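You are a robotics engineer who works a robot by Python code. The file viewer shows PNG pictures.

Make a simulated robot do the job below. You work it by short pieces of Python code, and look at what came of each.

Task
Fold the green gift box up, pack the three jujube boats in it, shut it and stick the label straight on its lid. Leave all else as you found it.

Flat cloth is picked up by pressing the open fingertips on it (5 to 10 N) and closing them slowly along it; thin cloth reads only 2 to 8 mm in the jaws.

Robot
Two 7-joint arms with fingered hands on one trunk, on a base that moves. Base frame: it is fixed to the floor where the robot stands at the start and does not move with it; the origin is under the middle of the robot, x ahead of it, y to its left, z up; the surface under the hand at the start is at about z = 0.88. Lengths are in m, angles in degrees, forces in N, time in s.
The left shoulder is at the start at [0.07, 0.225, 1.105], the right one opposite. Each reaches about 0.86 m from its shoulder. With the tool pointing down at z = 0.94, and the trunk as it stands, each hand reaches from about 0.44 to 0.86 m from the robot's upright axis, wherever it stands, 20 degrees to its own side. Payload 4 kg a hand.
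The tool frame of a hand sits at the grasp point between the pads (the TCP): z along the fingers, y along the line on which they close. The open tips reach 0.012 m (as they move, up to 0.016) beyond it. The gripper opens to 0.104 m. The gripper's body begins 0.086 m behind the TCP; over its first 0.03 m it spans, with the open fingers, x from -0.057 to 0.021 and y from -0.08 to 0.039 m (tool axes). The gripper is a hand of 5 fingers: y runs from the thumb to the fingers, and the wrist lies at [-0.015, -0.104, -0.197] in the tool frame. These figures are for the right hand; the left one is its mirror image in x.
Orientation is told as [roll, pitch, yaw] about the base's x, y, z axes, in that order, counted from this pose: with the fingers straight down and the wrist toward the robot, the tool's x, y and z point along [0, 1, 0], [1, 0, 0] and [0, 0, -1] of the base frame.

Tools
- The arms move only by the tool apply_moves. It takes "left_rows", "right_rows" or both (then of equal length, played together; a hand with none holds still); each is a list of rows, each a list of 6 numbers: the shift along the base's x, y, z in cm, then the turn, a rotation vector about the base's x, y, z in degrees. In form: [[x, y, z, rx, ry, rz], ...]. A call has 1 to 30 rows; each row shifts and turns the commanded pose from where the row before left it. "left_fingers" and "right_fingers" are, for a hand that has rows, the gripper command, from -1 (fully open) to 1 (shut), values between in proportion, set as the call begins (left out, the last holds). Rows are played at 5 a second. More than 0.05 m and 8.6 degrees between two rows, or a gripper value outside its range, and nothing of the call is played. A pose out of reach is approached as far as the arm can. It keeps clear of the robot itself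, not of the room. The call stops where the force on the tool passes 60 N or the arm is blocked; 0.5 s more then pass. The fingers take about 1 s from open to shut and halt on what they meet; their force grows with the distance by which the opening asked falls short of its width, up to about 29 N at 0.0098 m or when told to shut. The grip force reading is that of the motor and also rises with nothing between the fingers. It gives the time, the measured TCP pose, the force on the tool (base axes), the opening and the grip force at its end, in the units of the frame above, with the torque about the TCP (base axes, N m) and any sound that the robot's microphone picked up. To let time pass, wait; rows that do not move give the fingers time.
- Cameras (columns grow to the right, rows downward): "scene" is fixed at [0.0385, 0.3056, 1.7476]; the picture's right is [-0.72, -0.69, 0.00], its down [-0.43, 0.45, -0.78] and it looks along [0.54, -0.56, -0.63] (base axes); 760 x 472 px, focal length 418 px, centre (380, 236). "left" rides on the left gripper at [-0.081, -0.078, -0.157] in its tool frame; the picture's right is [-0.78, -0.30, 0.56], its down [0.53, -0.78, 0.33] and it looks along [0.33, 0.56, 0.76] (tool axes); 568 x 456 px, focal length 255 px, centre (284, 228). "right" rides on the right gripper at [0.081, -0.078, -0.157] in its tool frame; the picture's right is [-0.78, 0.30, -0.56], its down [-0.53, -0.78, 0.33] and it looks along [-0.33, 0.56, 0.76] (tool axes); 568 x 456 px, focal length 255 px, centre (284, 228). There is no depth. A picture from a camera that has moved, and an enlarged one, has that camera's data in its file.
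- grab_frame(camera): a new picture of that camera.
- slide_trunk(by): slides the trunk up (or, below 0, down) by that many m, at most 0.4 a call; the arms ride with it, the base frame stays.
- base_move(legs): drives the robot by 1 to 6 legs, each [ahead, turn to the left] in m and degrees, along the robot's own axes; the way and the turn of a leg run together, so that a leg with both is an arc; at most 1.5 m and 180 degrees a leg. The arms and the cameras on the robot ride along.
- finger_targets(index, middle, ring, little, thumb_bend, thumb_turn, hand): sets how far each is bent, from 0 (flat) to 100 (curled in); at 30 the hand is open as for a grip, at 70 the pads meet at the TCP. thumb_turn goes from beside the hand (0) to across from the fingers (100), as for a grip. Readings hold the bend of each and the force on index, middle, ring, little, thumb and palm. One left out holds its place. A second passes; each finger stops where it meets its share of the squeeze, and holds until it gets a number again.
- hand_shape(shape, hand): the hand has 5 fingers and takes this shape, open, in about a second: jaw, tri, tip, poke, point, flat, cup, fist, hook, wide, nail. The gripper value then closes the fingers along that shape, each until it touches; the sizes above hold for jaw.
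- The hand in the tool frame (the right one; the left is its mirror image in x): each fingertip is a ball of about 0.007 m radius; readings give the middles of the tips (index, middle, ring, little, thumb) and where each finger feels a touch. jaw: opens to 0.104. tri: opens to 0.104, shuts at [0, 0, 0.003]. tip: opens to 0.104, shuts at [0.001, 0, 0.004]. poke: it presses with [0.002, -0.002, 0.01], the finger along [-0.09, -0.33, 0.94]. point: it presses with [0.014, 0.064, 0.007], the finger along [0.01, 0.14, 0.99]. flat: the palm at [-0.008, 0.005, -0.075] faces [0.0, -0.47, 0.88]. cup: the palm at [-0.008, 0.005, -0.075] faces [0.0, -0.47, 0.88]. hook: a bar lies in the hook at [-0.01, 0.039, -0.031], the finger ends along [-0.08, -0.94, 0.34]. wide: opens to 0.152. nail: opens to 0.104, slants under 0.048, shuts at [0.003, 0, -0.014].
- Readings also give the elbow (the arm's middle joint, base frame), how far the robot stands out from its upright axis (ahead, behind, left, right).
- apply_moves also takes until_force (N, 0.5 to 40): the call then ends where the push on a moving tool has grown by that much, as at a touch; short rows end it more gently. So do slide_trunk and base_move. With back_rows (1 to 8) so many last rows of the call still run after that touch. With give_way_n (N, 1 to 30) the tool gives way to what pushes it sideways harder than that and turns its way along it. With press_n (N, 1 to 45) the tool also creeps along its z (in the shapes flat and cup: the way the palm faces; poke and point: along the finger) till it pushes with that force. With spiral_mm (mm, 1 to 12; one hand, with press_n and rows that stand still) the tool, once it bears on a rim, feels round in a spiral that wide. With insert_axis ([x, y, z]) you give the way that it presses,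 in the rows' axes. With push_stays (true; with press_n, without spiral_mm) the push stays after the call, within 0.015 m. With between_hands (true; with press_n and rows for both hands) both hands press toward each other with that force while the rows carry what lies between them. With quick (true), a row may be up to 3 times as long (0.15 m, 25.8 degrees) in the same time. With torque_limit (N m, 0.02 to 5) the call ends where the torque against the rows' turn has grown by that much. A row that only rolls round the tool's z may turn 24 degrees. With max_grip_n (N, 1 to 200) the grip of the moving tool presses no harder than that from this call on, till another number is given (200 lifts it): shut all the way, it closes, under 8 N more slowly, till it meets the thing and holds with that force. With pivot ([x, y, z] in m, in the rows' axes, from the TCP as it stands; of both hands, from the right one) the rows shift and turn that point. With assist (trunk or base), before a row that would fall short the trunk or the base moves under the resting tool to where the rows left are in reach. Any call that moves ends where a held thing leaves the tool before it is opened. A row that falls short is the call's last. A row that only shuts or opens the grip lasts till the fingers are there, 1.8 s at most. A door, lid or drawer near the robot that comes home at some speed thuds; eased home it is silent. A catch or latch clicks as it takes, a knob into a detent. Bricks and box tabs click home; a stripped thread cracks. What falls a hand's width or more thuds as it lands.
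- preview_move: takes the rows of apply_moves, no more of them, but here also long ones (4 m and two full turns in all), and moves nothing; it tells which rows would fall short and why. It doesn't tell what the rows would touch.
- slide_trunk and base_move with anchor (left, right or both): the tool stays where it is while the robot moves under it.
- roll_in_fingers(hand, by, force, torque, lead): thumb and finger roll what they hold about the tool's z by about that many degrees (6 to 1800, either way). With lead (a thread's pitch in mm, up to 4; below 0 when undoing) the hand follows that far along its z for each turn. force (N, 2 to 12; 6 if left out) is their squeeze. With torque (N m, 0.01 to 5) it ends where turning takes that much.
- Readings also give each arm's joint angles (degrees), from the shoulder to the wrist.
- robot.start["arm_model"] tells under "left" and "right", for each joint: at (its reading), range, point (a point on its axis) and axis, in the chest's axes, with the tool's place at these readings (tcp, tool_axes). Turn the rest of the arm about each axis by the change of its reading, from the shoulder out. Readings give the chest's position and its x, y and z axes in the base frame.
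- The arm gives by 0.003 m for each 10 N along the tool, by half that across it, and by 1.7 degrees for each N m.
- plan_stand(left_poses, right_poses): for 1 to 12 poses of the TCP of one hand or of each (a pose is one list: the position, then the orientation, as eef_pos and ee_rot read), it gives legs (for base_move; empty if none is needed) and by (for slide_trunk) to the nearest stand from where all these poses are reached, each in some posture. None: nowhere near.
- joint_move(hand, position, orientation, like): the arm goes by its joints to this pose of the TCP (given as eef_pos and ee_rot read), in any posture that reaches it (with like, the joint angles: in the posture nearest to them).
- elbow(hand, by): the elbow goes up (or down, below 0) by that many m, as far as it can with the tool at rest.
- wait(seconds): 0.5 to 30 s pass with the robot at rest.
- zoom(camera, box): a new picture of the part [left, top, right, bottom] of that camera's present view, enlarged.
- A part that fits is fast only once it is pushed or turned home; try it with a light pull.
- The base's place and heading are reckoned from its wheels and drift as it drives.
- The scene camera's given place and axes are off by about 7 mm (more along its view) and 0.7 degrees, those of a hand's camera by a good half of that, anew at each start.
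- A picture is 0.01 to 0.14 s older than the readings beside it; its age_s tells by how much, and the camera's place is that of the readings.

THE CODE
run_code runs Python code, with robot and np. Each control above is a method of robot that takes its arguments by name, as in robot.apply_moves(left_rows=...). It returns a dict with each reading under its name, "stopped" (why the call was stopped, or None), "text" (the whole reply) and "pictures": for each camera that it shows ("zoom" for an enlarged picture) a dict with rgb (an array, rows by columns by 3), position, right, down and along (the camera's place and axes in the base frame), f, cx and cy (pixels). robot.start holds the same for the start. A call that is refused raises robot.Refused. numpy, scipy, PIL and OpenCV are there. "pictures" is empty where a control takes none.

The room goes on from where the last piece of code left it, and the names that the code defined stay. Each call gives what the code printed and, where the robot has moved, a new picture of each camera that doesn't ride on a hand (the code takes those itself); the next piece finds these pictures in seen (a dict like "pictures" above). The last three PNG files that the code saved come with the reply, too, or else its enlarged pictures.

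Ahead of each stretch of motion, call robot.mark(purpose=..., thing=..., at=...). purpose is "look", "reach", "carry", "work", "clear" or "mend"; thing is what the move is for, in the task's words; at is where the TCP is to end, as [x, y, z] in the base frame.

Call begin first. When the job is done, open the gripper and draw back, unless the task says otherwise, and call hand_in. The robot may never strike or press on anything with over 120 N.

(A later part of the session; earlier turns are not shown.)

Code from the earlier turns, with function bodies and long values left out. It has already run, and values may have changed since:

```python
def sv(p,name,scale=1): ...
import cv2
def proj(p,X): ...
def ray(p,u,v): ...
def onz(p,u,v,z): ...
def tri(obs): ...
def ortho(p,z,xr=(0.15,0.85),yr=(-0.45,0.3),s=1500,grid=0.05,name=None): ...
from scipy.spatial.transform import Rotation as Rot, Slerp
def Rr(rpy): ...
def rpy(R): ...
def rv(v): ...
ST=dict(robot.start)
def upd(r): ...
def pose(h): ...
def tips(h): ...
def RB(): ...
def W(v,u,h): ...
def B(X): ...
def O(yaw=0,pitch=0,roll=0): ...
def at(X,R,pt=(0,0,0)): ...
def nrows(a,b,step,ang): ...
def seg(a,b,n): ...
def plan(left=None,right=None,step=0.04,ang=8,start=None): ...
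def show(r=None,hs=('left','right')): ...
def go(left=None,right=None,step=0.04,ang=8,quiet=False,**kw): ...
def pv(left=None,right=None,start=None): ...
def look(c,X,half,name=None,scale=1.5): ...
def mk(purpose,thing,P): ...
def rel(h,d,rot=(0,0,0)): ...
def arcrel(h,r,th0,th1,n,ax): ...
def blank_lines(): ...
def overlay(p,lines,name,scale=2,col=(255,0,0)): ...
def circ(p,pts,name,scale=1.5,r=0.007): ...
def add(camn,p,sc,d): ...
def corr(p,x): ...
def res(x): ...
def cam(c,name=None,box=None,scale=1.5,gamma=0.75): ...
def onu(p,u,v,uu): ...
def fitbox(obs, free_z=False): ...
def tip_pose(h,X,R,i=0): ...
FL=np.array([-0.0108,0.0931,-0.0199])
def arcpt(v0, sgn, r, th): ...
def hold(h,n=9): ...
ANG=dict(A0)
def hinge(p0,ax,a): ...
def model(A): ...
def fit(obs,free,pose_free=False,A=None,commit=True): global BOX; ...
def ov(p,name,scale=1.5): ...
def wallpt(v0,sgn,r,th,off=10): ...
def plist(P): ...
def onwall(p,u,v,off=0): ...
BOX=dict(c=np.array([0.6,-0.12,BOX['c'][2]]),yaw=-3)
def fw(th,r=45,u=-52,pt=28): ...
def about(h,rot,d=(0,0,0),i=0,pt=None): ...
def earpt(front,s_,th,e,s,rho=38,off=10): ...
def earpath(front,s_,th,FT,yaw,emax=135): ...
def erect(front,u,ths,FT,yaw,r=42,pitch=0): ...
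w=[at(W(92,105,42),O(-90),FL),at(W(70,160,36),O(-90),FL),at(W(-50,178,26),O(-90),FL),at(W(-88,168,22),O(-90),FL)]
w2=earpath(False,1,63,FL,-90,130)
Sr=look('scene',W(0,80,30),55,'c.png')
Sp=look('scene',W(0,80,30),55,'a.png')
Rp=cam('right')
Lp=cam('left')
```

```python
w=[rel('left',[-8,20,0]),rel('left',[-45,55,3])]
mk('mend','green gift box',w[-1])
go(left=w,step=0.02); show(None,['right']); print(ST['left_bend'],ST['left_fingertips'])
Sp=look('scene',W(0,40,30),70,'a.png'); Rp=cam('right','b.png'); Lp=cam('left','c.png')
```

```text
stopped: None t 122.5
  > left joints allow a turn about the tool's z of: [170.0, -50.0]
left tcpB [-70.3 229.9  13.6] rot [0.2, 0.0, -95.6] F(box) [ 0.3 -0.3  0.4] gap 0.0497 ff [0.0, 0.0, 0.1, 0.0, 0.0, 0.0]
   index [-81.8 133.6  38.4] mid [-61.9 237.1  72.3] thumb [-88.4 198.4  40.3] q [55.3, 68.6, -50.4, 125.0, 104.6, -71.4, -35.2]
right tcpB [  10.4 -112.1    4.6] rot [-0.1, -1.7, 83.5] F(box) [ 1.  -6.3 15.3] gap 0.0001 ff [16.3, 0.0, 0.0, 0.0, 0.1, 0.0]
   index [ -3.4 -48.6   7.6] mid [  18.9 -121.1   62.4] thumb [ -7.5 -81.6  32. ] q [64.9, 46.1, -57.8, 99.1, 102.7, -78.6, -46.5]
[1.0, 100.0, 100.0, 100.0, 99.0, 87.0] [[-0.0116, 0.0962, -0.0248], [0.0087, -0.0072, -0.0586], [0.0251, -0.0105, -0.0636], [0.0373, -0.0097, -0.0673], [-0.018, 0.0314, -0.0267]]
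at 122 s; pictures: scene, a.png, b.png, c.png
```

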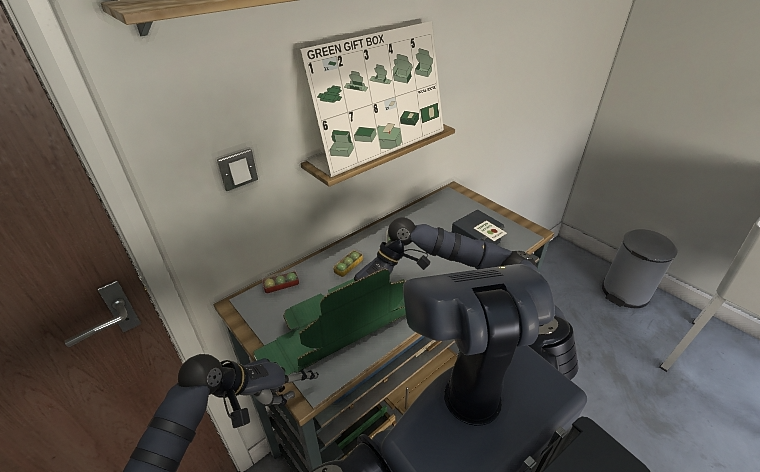

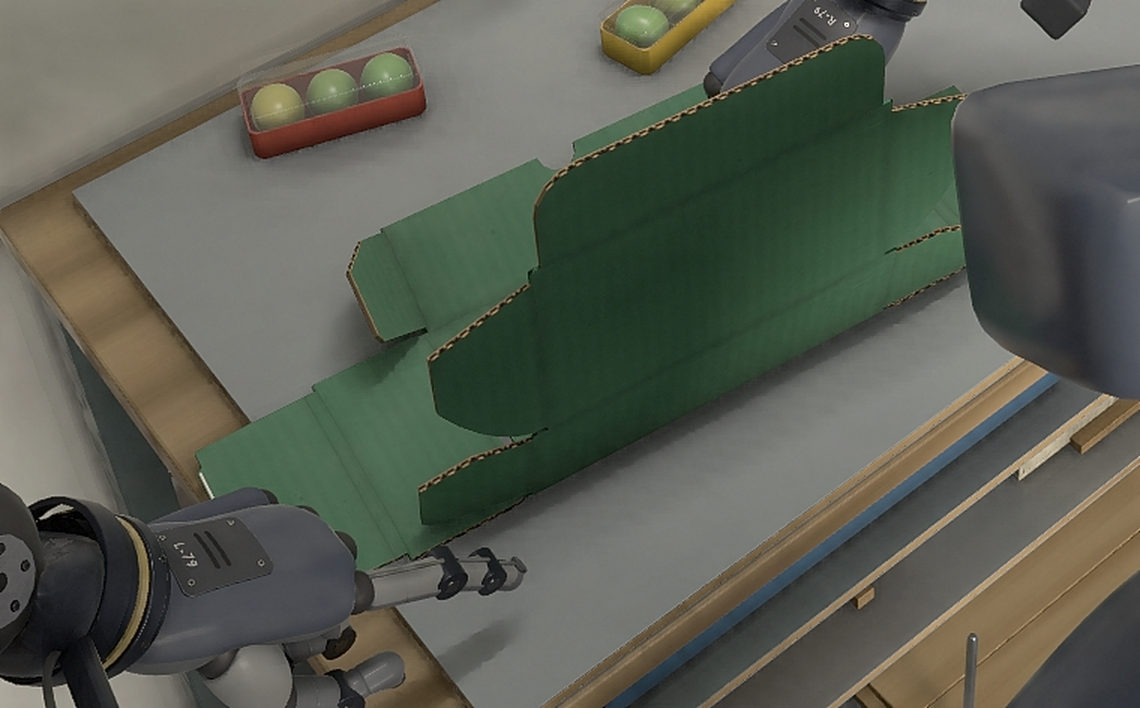

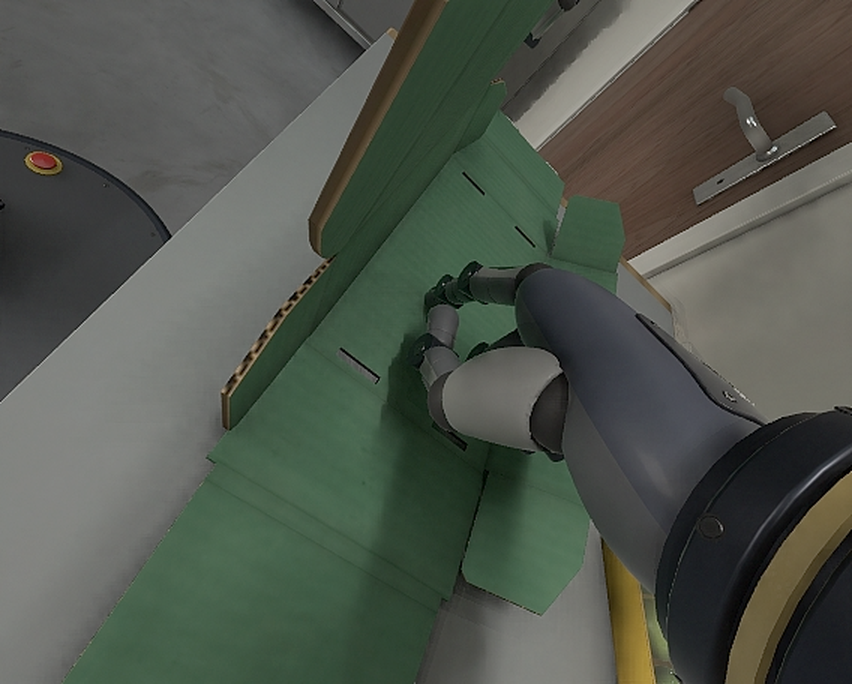

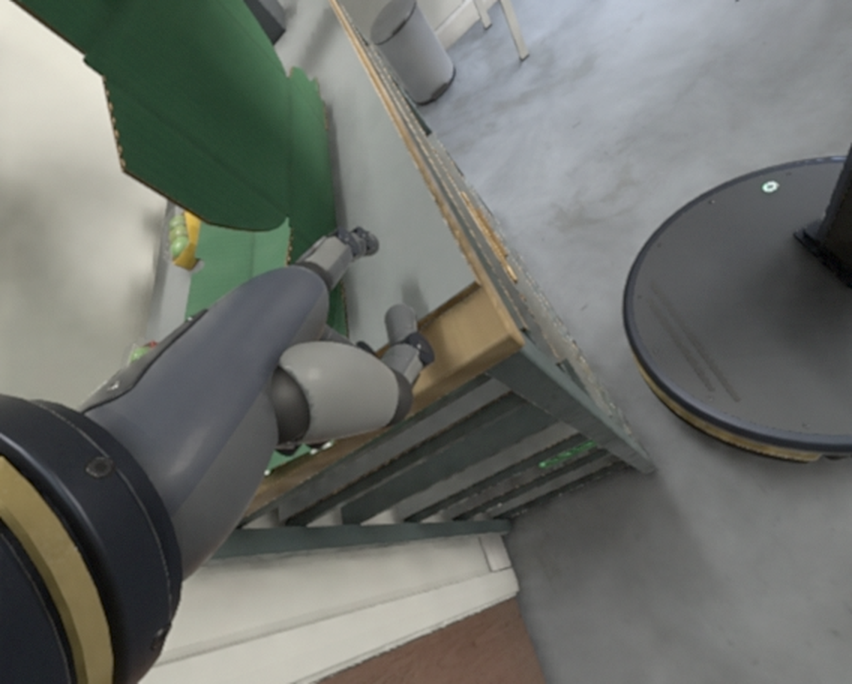

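```python
B0=dict(BOX);A1=dict(ANG)
ANG.update(f=40,eFL=60)
fit([(Sr,1.5,dict(FtopL=(381,214),nL=(573,102),nR=(619,76),eFL2=(351,273),eFL1=(359,233),eFL3=(402,360),slotFL=(502,380),inFL=(170,533),sideFL=(312,429)))],['f','eFL'],False,commit=False)
ANG.update(b=80,eBL=15)
fit([(Rp,1.5,dict(slotBR=(359,366),slotBL=(474,184),slotFL=(525,237),sideBR=(208,458),eBR2=(222,394),eFR2=(541,615),eFL2=(617,203),eFL3=(569,197),eBL2=(500,80),inBL=(498,111))),
     (Sp,1.5,dict(FtopL=(381,229),nL=(537,158),nR=(574,143),eFL2=(348,271),eFL3=(380,342),inFL=(196,455),sideFL=(312,386),eBL2=(420,490),dL1=(429,360),lidtipL=(530,271))),
     (Lp,1.5,dict(dL1=(125,172),lidtipL=(85,58)))],['b','l','f','eFL','eBL'],True)
ov(Sp,'a.png');ov(Rp,'b.png');show(None)
```

```text
{'f': 36.3, 'eFL': 54.3} c [ 0.5811 -0.1211  0.8905] yaw -5.8 res [-0.4  0.4 -1.1  0.9 -0.9  0.4  1.   1.9  0.1 -0.2 -0.2 -0.   0.   1.1
 -0.2  1.6  0.1  0.6]
{'b': 83.0, 'l': 1.8, 'f': 38.6, 'eFL': 55.1, 'eBL': 4.9} c [ 0.5941 -0.1406  0.8905] yaw -13.1 res [-3.4  1.  -1.1 -0.1 -0.9  0.1 -4.7  0.6 -1.2  2.3 -2.2  2.9 -0.7 -0.4
  1.2 -1.4 -0.2  8.1 -2.  -2.6 -1.2 -1.2 -1.6 -0.6 -0.8 -1.9  0.6  1.6
 -0.7 -0.8 -1.6 -1.  -1.4 -0.7 -0.9  3.3 -1.2 -0.6 -1.3  1.5  0.6 -0.5
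  2.5  2.7]
left tcpB [-116.4  235.    13.6] rot [0.2, 0.0, -95.6] F(box) [ 0.4 -0.2  0.4] gap 0.0497 ff [0.0, 0.0, 0.1, 0.0, 0.0, 0.0]
   index [-115.3  138.1   38.4] mid [-108.9  243.2   72.3] thumb [-130.2  201.5   40.3] q [55.3, 68.6, -50.4, 125.0, 104.6, -71.4, -35.2]
right tcpB [  7.6 -93.8   4.6] rot [-0.1, -1.7, 83.5] F(box) [ 1.8 -6.1 15.3] gap 0.0001 ff [16.3, 0.0, 0.0, 0.0, 0.1, 0.0]
   index [-14.2 -32.6   7.6] mid [  17.2 -101.6   62.4] thumb [-14.  -65.9  32. ] q [64.9, 46.1, -57.8, 99.1, 102.7, -78.6, -46.5]
at 122 s; pictures: a.png, b.png
```

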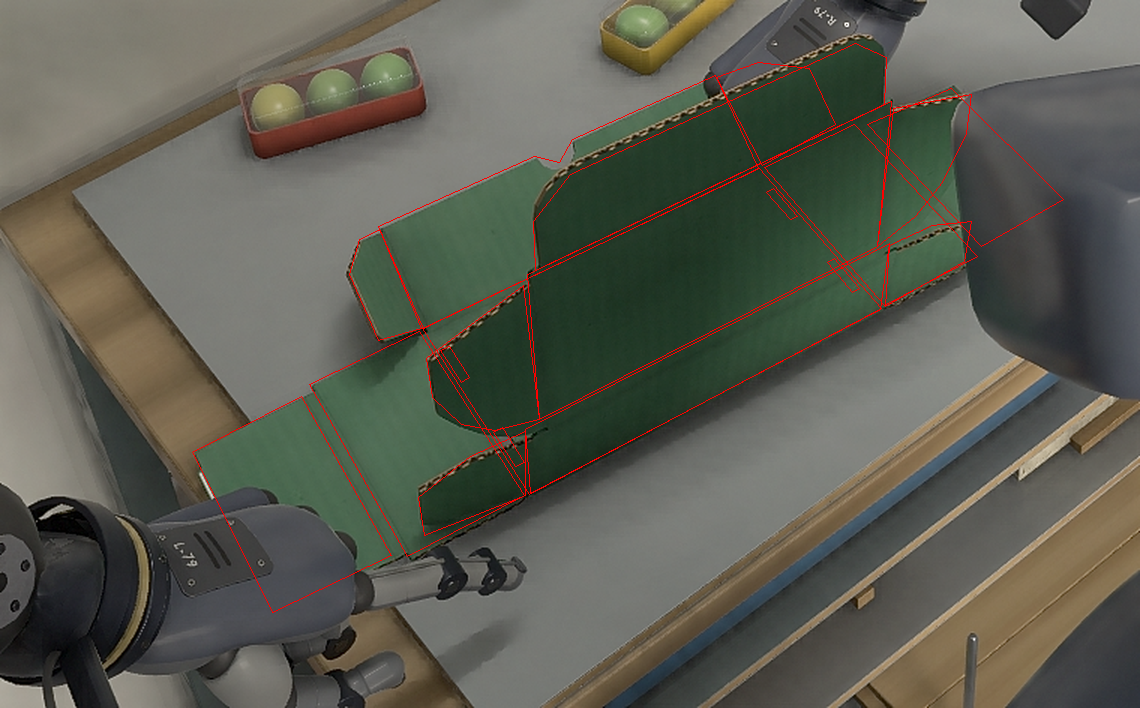

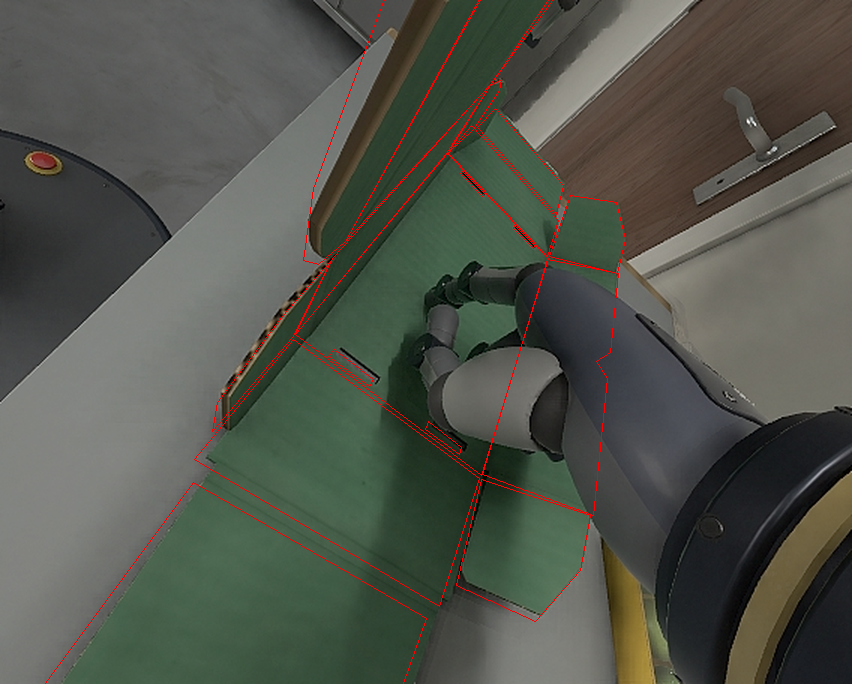

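```python
from matplotlib.path import Path as MPath
PN=['floor','front','back','lid','tuck','eFL','s1','s2','eBL','s3','s4'][:5]
def panels(A):
    P,Ls=model(A)
    nm=['floor','front','back','lid','tuck']
    for n in 'LR': nm+=['eF'+n,None,'eB'+n,None,'d'+n,'out'+n,'in'+n]
    out={}
    for n,l in zip(nm,Ls):
        if n is None: continue
        X=np.array(l); o=X[0]; u,s,vt=np.linalg.svd(X-X.mean(0)); q=(X-o)@vt[:2].T
        g=np.stack(np.meshgrid(np.arange(q[:,0].min(),q[:,0].max(),4),np.arange(q[:,1].min(),q[:,1].max(),4)),-1).reshape(-1,2)
        g=g[inpoly(g,q)]
        e=np.concatenate([np.linspace(a,b,int(np.linalg.norm(b-a)/3)+2) for a,b in zip(X[:-1],X[1:])])
        out[n]=np.r_[o+g@vt[:2],e]
    return out
```

```text
Traceback (most recent call last):
  File "code62", line 2, in <module>
    from matplotlib.path import Path as MPath
ModuleNotFoundError: No module named 'matplotlib'
at 122 s; pictures: none, as the robot has not moved
```

```python
def inpoly(g,q):
    c=q.astype(np.float32).reshape(-1,1,2); return np.array([cv2.pointPolygonTest(c,(float(a),float(b)),False)>=0 for a,b in g],bool)
def panels(A):
    P,Ls=model(A)
    nm=['floor','front','back','lid','tuck']
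    for n in 'LR': nm+=['eF'+n,None,'eB'+n,None,'d'+n,'out'+n,'in'+n]
    out={}
    for n,l in zip(nm,Ls):
        if n is None: continue
        X=np.array(l); o=X[0]; u,s,vt=np.linalg.svd(X-X.mean(0)); q=(X-o)@vt[:2].T
        g=np.stack(np.meshgrid(np.arange(q[:,0].min(),q[:,0].max(),4),np.arange(q[:,1].min(),q[:,1].max(),4)),-1).reshape(-1,2)
        g=g[inpoly(g,q)]
        e=np.concatenate([np.linspace(a,b,int(np.linalg.norm(b-a)/3)+2) for a,b in zip(X[:-1],X[1:])])
        out[n]=np.r_[o+g@vt[:2],e]
    return out
def chain(name,pts,rs): return [(name,np.array(a,float),np.array(b,float),r) for a,b,r in zip(pts[:-1],pts[1:],rs)]
# right hand, tool mm
BODY=(chain('palm',[(10,38,-88),(5,-45,-130)],[16])+chain('palm',[(-15,38,-90),(-15,-45,-130)],[17])+chain('palm',[(-43,30,-94),(-35,-45,-130)],[15])
     +chain('wrist',[(-15,-62,-142),(-15,-104,-197)],[45])+chain('cam',[(81,-80,-160),(84,-84,-166)],[24])+chain('camarm',[(81,-84,-166),(10,-85,-175)],[10]))
CURL=(chain('mid',[(-7,46,-82),(-10,23,-43),(-10,-1,-44),(-11,-7,-58)],[9.5,9,7])+chain('ring',[(-24,42,-86),(-25,20,-48),(-25,-4,-50),(-25,-10,-64)],[9.5,9,7])
     +chain('little',[(-45,33,-92),(-40,15,-60),(-38,-4,-56),(-37,-10,-67)],[9.5,9,7]))
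TH_T=chain('thumb',[(8,-30,-105),(15,-18,-48),(18,8,-22),(18,31,-27)],[17,10,8])
IX_F=chain('index',[(13,45,-81),(12,70,-51),(11.5,85,-33)],[9,8.5])+chain('tip',[(11.5,85,-33),(11,95,-23)],[7])
IX_P=chain('index',[(14,45,-81),(14,58,-40),(14,61,-15)],[9,8.5])+chain('tip',[(14,61,-15),(14,61,1)],[7])
CFG=dict(flat=BODY+CURL+TH_T+IX_F,point=BODY+CURL+TH_T+IX_P)
def caps(h,P,cfg):
    m=np.array([-1,1,1]) if h=='left' else np.ones(3); out=[]
    for n,a,b,r in (CFG[cfg] if isinstance(cfg,str) else cfg):
        f=lambda x:((P[0]+P[1]@(x*m)/1000.)-BOX['c'])@RB()*1000
        out.append((n,f(a),f(b),r))
    return out
def dseg(X,a,b):
    d=b-a; t=np.clip((X-a)@d/(d@d),0,1); return np.linalg.norm(X-a-t[:,None]*d,axis=1)
def clear(h,P,cfg,PN,thr=5,skip=()):
    res={}
    for n,a,b,r in caps(h,P,cfg):
        for k,X in PN.items():
            if k in skip: continue
            d=dseg(X,a,b).min()-r-1.5
            if d<thr: res[(n,k)]=min(res.get((n,k),99),d)
        d=min(a[2],b[2])-r+3
        if d<thr: res[(n,'table')]=min(res.get((n,'table'),99),d)
    return {k[0]+'-'+k[1]:round(float(v),1) for k,v in res.items()}
def interp(a,b,t): return (a[0]+(b[0]-a[0])*t, Rot.from_rotvec(Rot.from_matrix(b[1]@a[1].T).as_rotvec()*t).as_matrix()@a[1])
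def check(h,w,cfg,As=None,thr=5,start=None,skip=(),n=4):
    cur=start or pose(h); Ap=dict(ANG)
    for i,P in enumerate(w):
        An=dict(Ap); An.update(As[i] if As else {}); worst={}
        for t in np.linspace(0,1,n+1)[1:]:
            PN=panels({k:Ap[k]+(An[k]-Ap[k])*t for k in An})
            for k,v in clear(h,interp(cur,P,t),cfg,PN,thr,skip).items(): worst[k]=min(worst.get(k,99),v)
        print(i,worst); cur=P; Ap=An
FL=np.array([-0.011,0.095,-0.023]); FR=FL*[-1,1,1]
ANG.update(b=83,l=4,eBL=10,f=38,eFL=55)
w=[at(W(-86,148,20),O(-90,8),FL),at(W(-74,146,15),O(-90,8),FL)];As=[{},{}]
for e,dth in ((25,0),(50,0),(75,0),(100,0),(120,-4),(136,-12)):
    v,u,h=earpt(False,1,83+dth,e,10,rho=43); w.append(at(W(v,u,max(h,15)),O(-90,8),FL)); As.append(dict(eBL=e,b=83+dth)); print(np.round([v,u,h]))
check('left',w,'flat',As)
wBL=w
```

```text
[-52. 144.  11.]
[-34. 136.  13.]
[-22. 121.  15.]
[-17. 103.  15.]
[-20.  88.  18.]
[-28.  77.  22.]
0 {}
1 {}
2 {'index-eBL': 2.4, 'tip-eBL': 1.1}
3 {'index-eBL': 3.2, 'tip-eBL': 1.1}
4 {'tip-eBL': 1.3}
5 {'tip-eBL': 1.4}
6 {'tip-eBL': 1.5}
7 {'tip-eBL': 1.5}
at 122 s; pictures: none, as the robot has not moved
```

```python
mk('work','green gift box',wBL[-1])
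go(left=wBL[:2],quiet=True)
go(left=wBL[2:4],step=0.01,until_force=5); print(ST['left_fingertips'][0])
Sp=look('scene',W(0,80,30),55,'a.png'); Rp=cam('right','b.png'); Lp=cam('left','c.png')
```

```text
stopped: None t 125.7
  > left joints allow a turn about the tool's z of: [140.0, -190.0]
left tcpB [-24.1 232.4   6.1] rot [-0.3, 8.0, -103.6] F(box) [-0.5  1.1 -0.6] gap 0.0537 ff [1.3, 0.0, 0.0, 0.0, 0.0, 0.1]
   index [-36.8 129.8  21.2] mid [-15.1 231.3  65.1] thumb [-42.2 197.7  28.3] q [64.9, 49.3, -55.5, 102.7, 97.9, -87.2, -44.1]
[-0.0121, 0.0996, -0.0291]
at 127 s; pictures: scene, a.png, b.png, c.png
```

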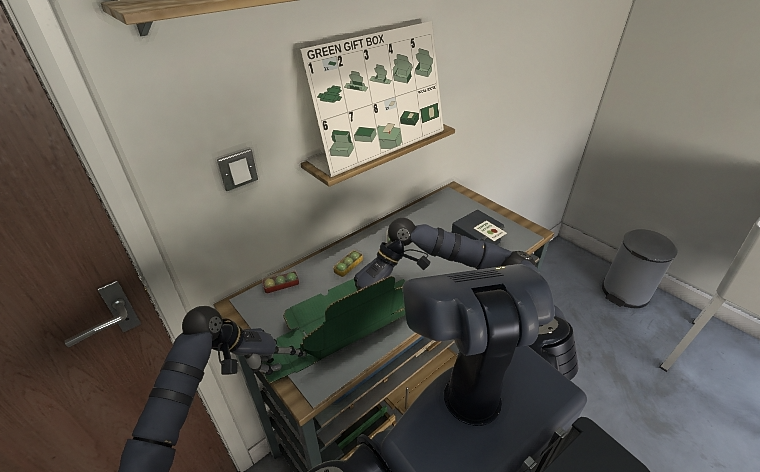

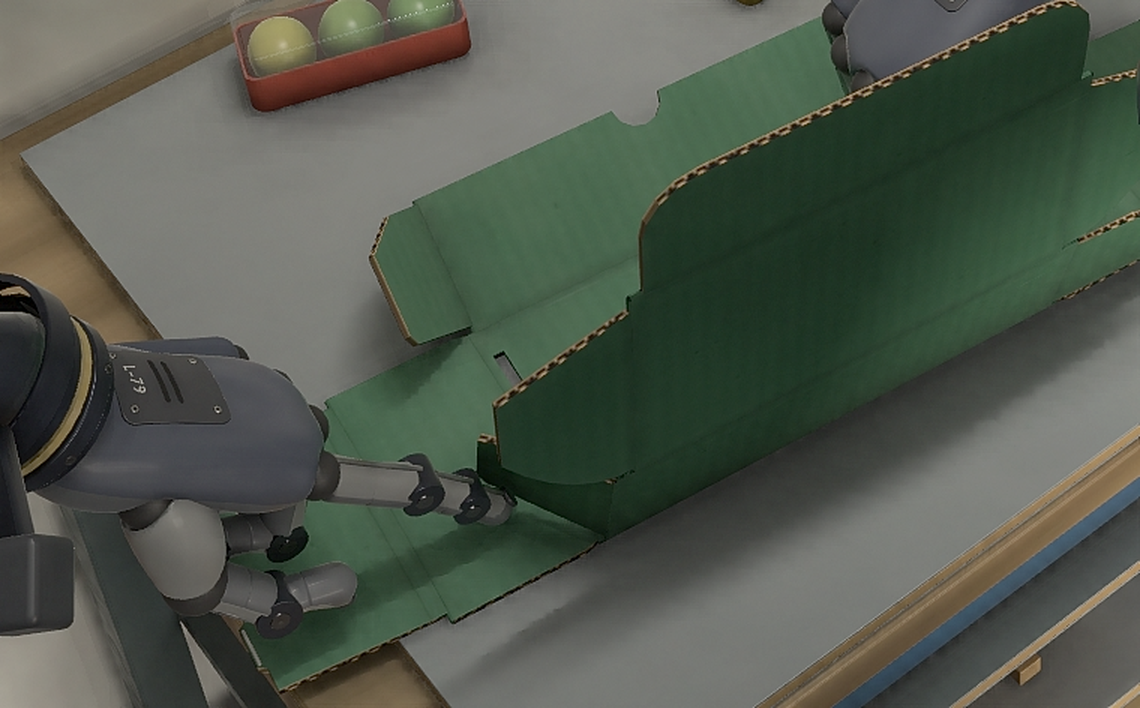

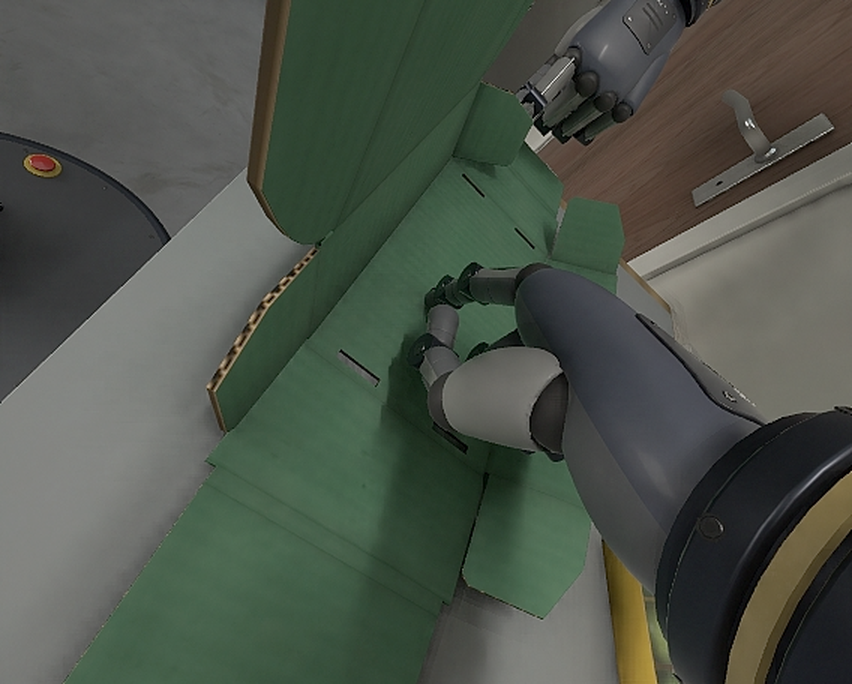

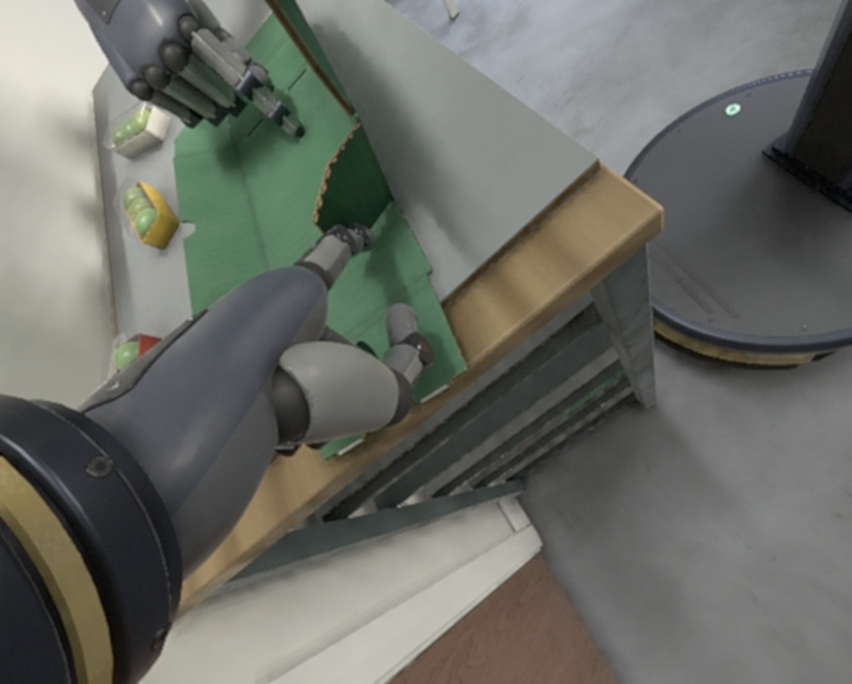

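```python
FT=np.array(ST['left_fingertips'][0]); w=[]
for e,th in ((78,74),(100,74),(120,70),(137,62)):
    v,u,h=earpt(False,1,th,e,13,rho=40); w.append(at(W(v,u,h),O(-90,8),FT)); print(np.round([v,u,h]))
mk('work','green gift box',w[-1])
go(left=w,step=0.01,until_force=5); print(ST['left_fingertips'][0])
Sp=look('scene',W(0,80,30),55,'a.png'); Rp=cam('right','b.png'); Lp=cam('left','c.png')
```

```text
[-27. 119.  23.]
[-24. 104.  24.]
[-27.  89.  26.]
[-35.  78.  28.]
stopped: None t 129.7
  > left joints allow a turn about the tool's z of: [150.0, -210.0]
left tcpB [-23.3 179.2  12.1] rot [0.7, 8.2, -102.8] F(box) [ 0.3  0.6 -0.1] gap 0.0511 ff [0.5, 0.0, 0.0, 0.1, 0.1, 0.0]
   index [-33.   79.7  22. ] mid [-15.3 178.   71.3] thumb [-41.4 144.2  33.9] q [67.1, 43.2, -58.2, 104.2, 94.3, -85.4, -36.6]
[-0.01, 0.097, -0.0241]
at 131 s; pictures: scene, a.png, b.png, c.png
```

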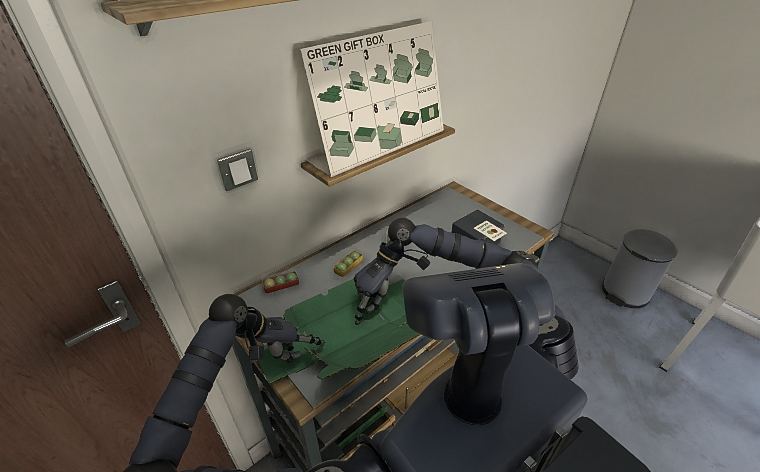

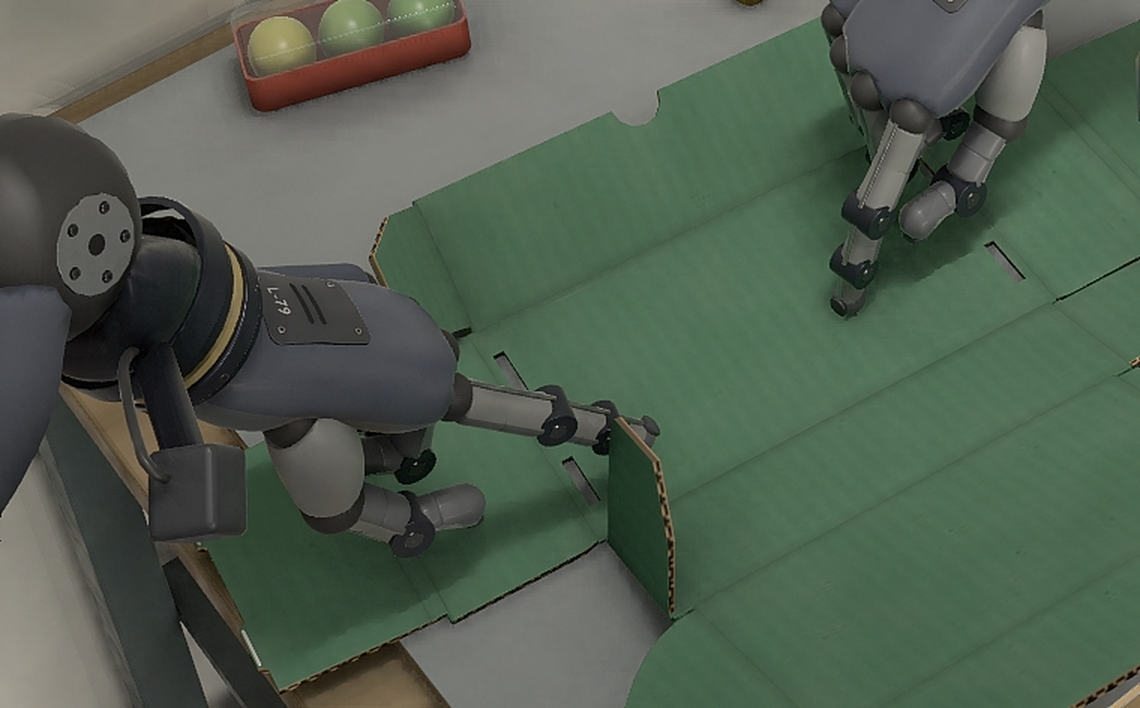

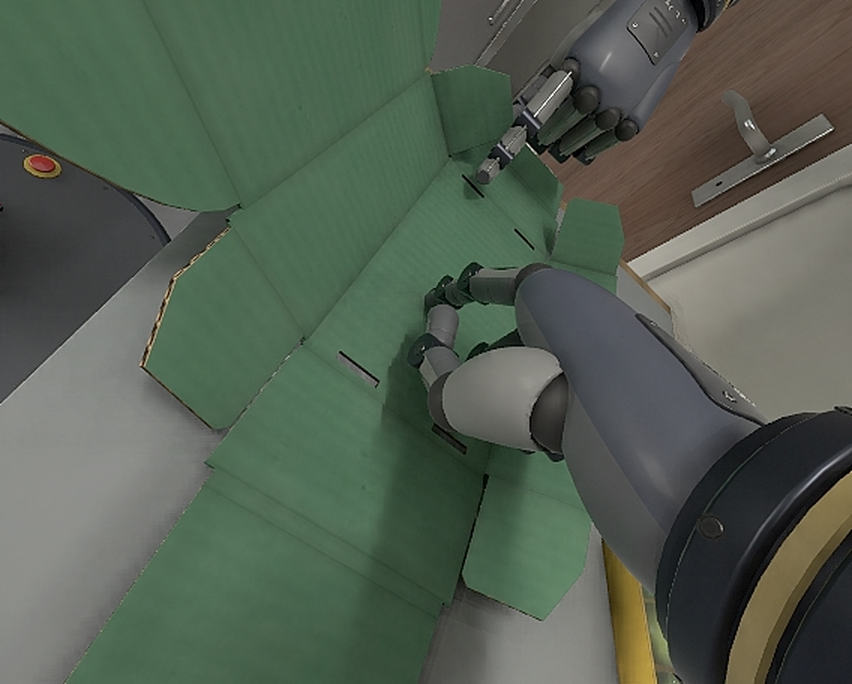

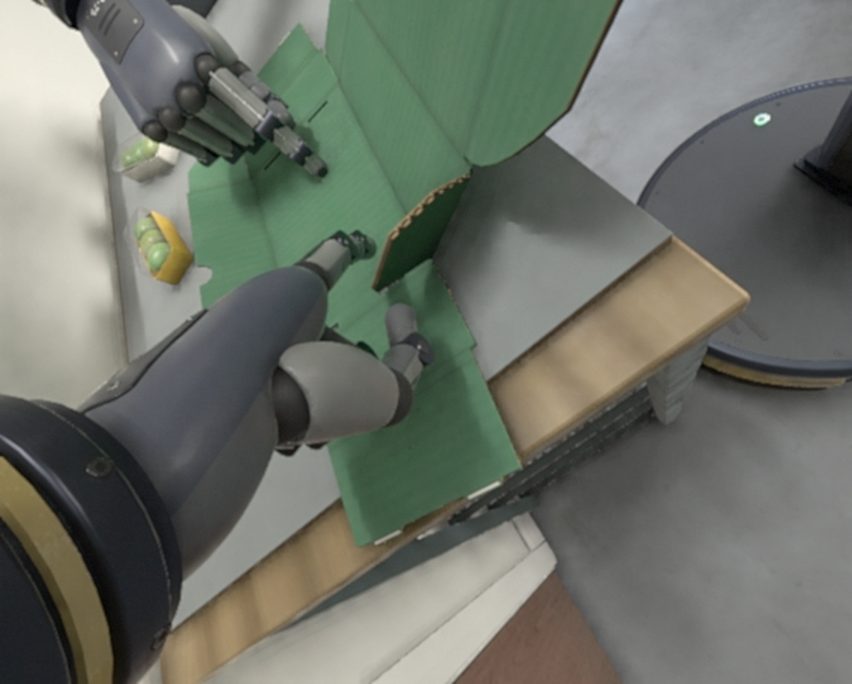

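```python
ANG.update(b=35,eBL=78,l=8)
fit([(Rp,1.5,dict(eBR2=(141,366),eBR1=(172,280),lid0R=(240,206),BtopL=(428,71),eBL1=(472,65),eBL2=(510,76),slotBL=(474,186),slotFL=(525,239))),
     (Sp,1.5,dict(FtopL=(414,201),nL=(611,111),nR=(659,90),eFL2=(371,256),slotBL=(581,481),slotBR=(1005,261),eBL2=(657,457),eBL3=(616,417),BtopL=(672,619),inBL=(283,691),sideBL=(451,622))),
     (Lp,1.5,dict(inBL=(521,467),inFL=(359,546),BtopL=(470,175),inBR=(301,25),dL1=(570,110)))],['b','l','f','eFL','eBL'],True)
ov(Sp,'a.png');ov(Lp,'b.png');show(None)
```

```text
{'b': 34.5, 'l': 24.6, 'f': 36.9, 'eFL': 55.5, 'eBL': 113.5} c [ 0.5937 -0.1403  0.8905] yaw -12.9 res [ -2.3   0.5  -2.   -1.8  -3.9  -0.4  -2.1  -0.4 -11.3   3.8 -11.9  10.8
  -1.6   0.5  -1.6   0.3  -1.9   0.1  -1.9   0.3  -1.6  -0.2   0.4   0.9
  -1.6  -0.1  -1.3  -0.1  -4.1 -13.8  -0.9  -6.3  -5.3 -14.   -2.    0.5
  -0.8  -0.6  -0.8  -1.1  -0.8  -0.4   1.   -2.3   0.2   0.3  -0.3 -36.2]
left tcpB [-22.  179.1  12.1] rot [0.7, 8.2, -102.8] F(box) [ 0.3  0.6 -0.1] gap 0.0511 ff [0.5, 0.0, 0.0, 0.1, 0.1, 0.0]
   index [-32.1  79.6  22. ] mid [-14.  177.8  71.3] thumb [-40.3 144.2  33.9] q [67.1, 43.2, -58.2, 104.2, 94.3, -85.4, -36.6]
right tcpB [  6.6 -94.1   4.2] rot [-0.1, -2.1, 83.6] F(box) [ 1.5 -4.7 19. ] gap 0.0002 ff [18.6, 0.1, 0.0, 0.0, 0.0, 0.0]
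   index [-14.7 -32.8   7.4] mid [  16.2 -102.4   61.9] thumb [-14.9 -66.4  31.8] q [64.5, 46.1, -57.8, 99.2, 102.7, -78.2, -46.7]
at 131 s; pictures: a.png, b.png
```

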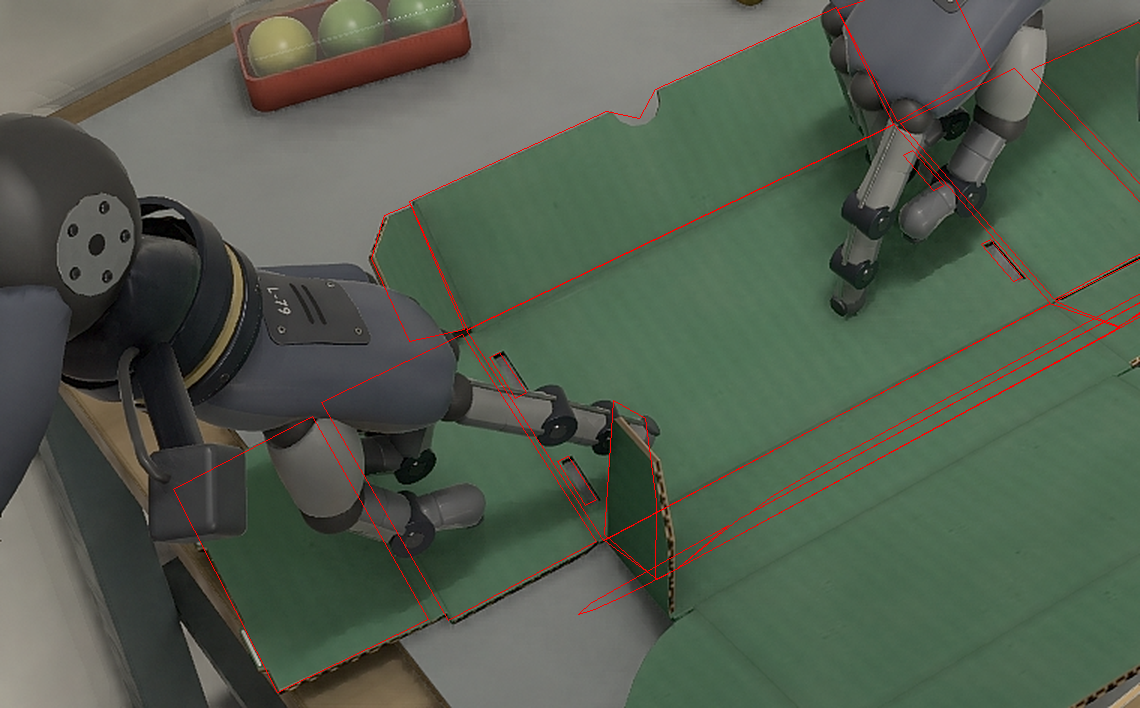

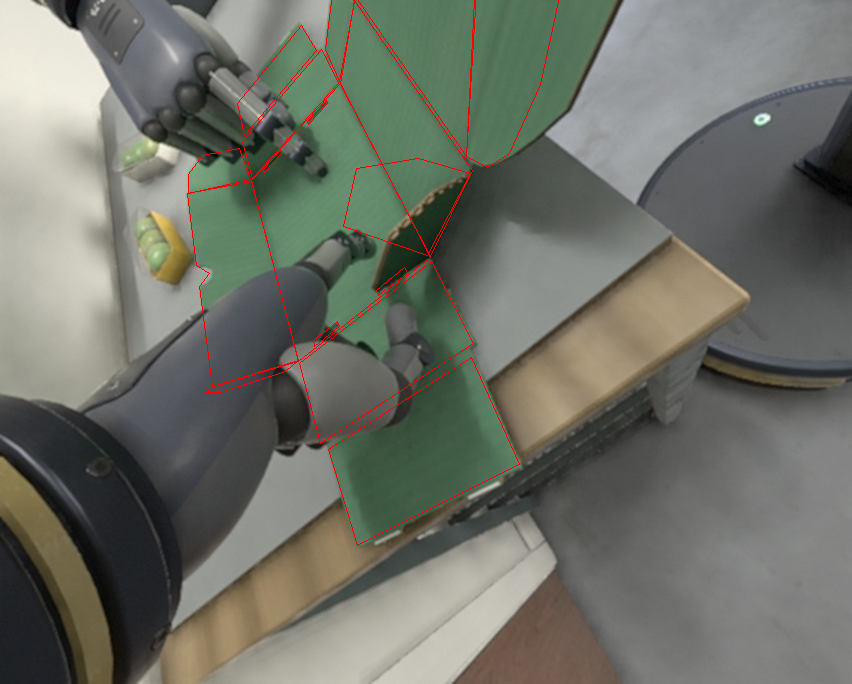

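```python
Sp=look('scene',W(-30,40,30),70,'a.png'); Rp=cam('right','b.png'); Lp=cam('left','c.png')
```

```text
at 131 s; pictures: a.png, b.png, c.png
```

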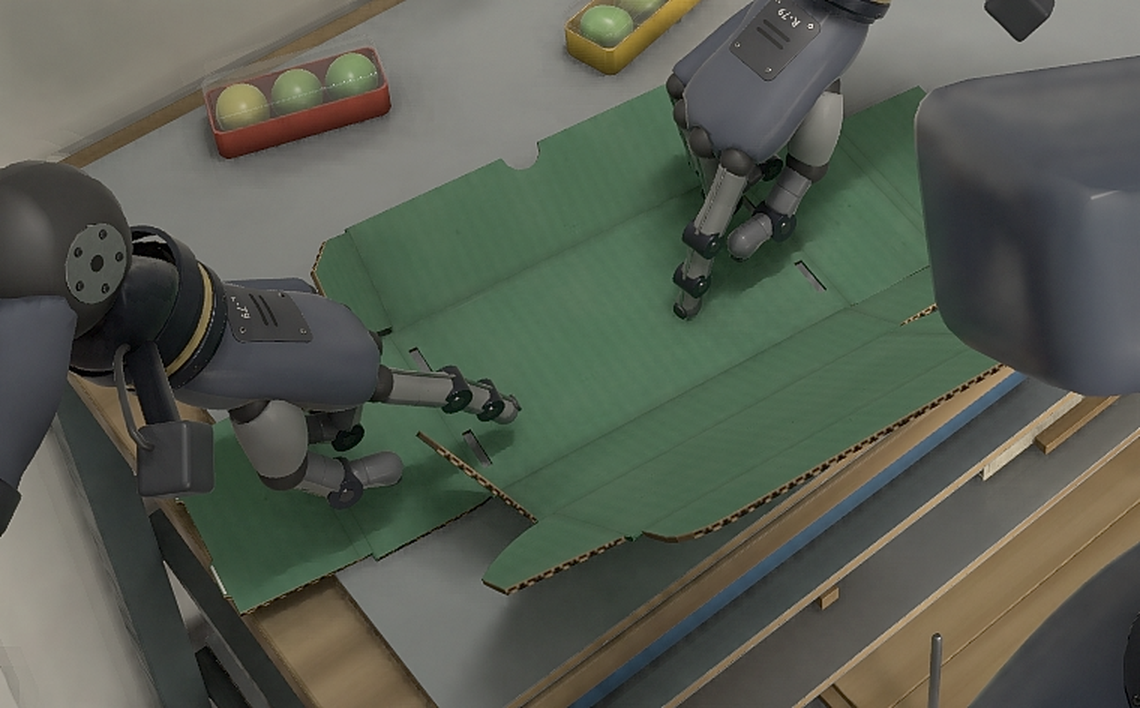

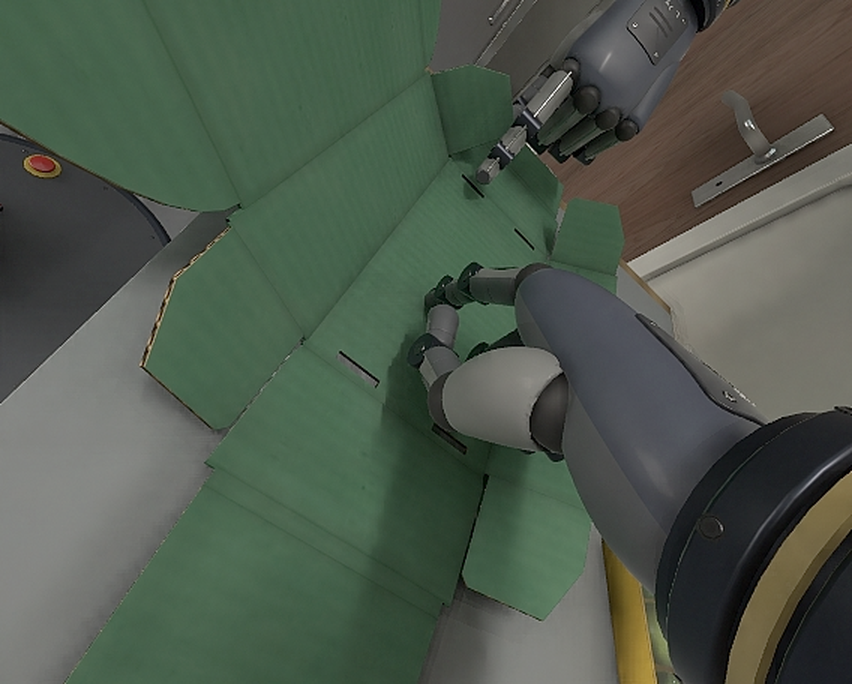

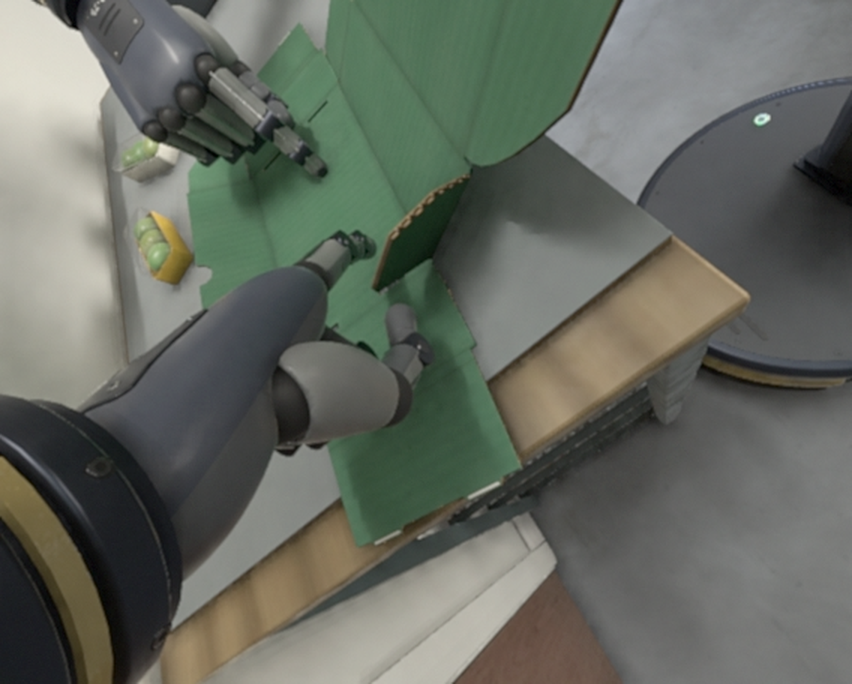

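```python
ANG.update(b=35,eBL=70,l=8)
fit([(Rp,1.5,dict(eBR2=(141,366),eBR1=(172,280),lid0R=(240,206),BtopL=(428,71),eBL1=(472,65),eBL2=(510,76),slotBL=(474,186),slotFL=(525,239))),
     (Sp,1.5,dict(FtopL=(346,229),nL=(501,158),nR=(539,142),eFL2=(312,272),slotBL=(477,448),slotBR=(811,276),BtopL=(535,521),inBL=(242,613),sideBL=(374,559),dL1=(507,594),lidtipL=(633,540))),
     (Lp,1.5,dict(inBL=(521,467),inFL=(359,546),BtopL=(470,175),inBR=(301,25),eBL2=(375,288)))],['b','l','f','eFL','eBL'],True)
ov(Sp,'a.png');ov(Lp,'b.png')
```

```text
{'b': 38.2, 'l': 4.7, 'f': 36.5, 'eFL': 55.1, 'eBL': 63.7} c [ 0.5937 -0.1405  0.8905] yaw -12.9 res [ -0.9   0.8  -0.   -1.7  -1.9  -0.7   1.2  -1.1  -1.8  -0.6  -0.1   2.1
  -1.6   0.7  -1.5   0.5  -1.7  -0.2  -1.8   0.2  -1.7  -0.5   0.3   0.6
  -1.2   0.   -1.4  -0.4  -0.2  -1.3  -1.4   0.5  -0.2  -0.5   0.   -0.6
  -0.9   0.8  -1.   -1.1  -1.   -0.5  -2.1  -2.6   0.2   0.3   2.7 -22.2]
at 131 s; pictures: a.png, b.png
```

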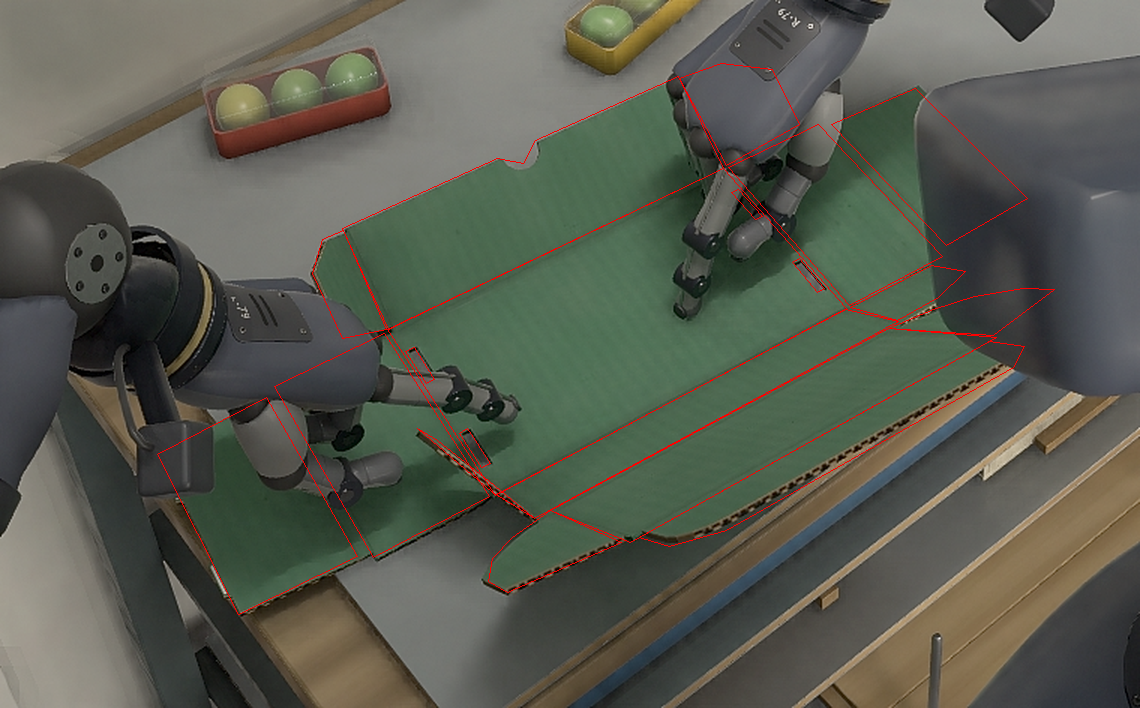

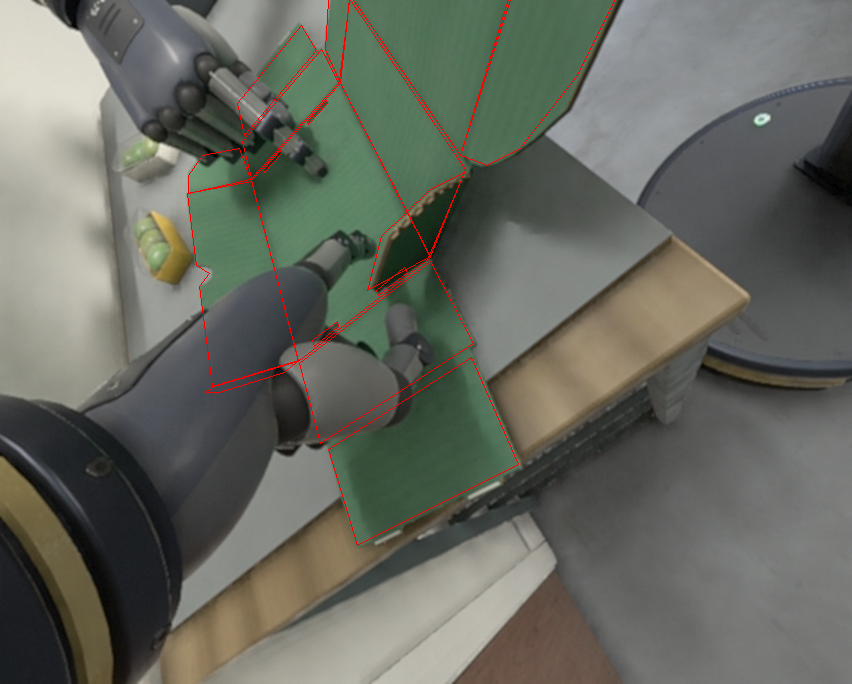

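```python
import inspect
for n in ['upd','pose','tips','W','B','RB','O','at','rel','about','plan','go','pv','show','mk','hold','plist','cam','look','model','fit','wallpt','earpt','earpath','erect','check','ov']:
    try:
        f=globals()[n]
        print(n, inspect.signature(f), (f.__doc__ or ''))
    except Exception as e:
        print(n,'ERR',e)
print(BOX,ANG)
ps=cam('scene',name='s0.png',box=None) if False else None
```

```text
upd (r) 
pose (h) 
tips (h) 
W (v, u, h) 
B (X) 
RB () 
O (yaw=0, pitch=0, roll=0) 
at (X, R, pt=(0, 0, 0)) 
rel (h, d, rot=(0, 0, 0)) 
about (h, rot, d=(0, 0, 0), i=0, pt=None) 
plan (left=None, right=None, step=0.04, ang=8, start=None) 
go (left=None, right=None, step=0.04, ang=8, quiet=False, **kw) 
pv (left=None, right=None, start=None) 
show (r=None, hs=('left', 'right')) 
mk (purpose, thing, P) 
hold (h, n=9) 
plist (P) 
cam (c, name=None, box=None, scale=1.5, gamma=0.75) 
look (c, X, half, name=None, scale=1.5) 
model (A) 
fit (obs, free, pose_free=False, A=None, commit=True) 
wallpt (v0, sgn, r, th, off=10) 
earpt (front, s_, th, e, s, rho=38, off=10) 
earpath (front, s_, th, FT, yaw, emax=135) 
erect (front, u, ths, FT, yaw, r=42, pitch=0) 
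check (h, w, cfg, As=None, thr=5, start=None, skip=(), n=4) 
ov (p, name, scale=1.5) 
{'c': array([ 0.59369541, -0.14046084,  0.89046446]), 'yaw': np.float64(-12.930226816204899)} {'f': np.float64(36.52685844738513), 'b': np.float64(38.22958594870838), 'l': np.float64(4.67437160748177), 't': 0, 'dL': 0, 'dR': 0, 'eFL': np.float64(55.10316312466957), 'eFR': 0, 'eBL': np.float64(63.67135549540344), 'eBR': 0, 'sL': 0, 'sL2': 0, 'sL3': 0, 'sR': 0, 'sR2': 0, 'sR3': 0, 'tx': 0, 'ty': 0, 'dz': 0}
at 131 s; pictures: none, as the robot has not moved
```

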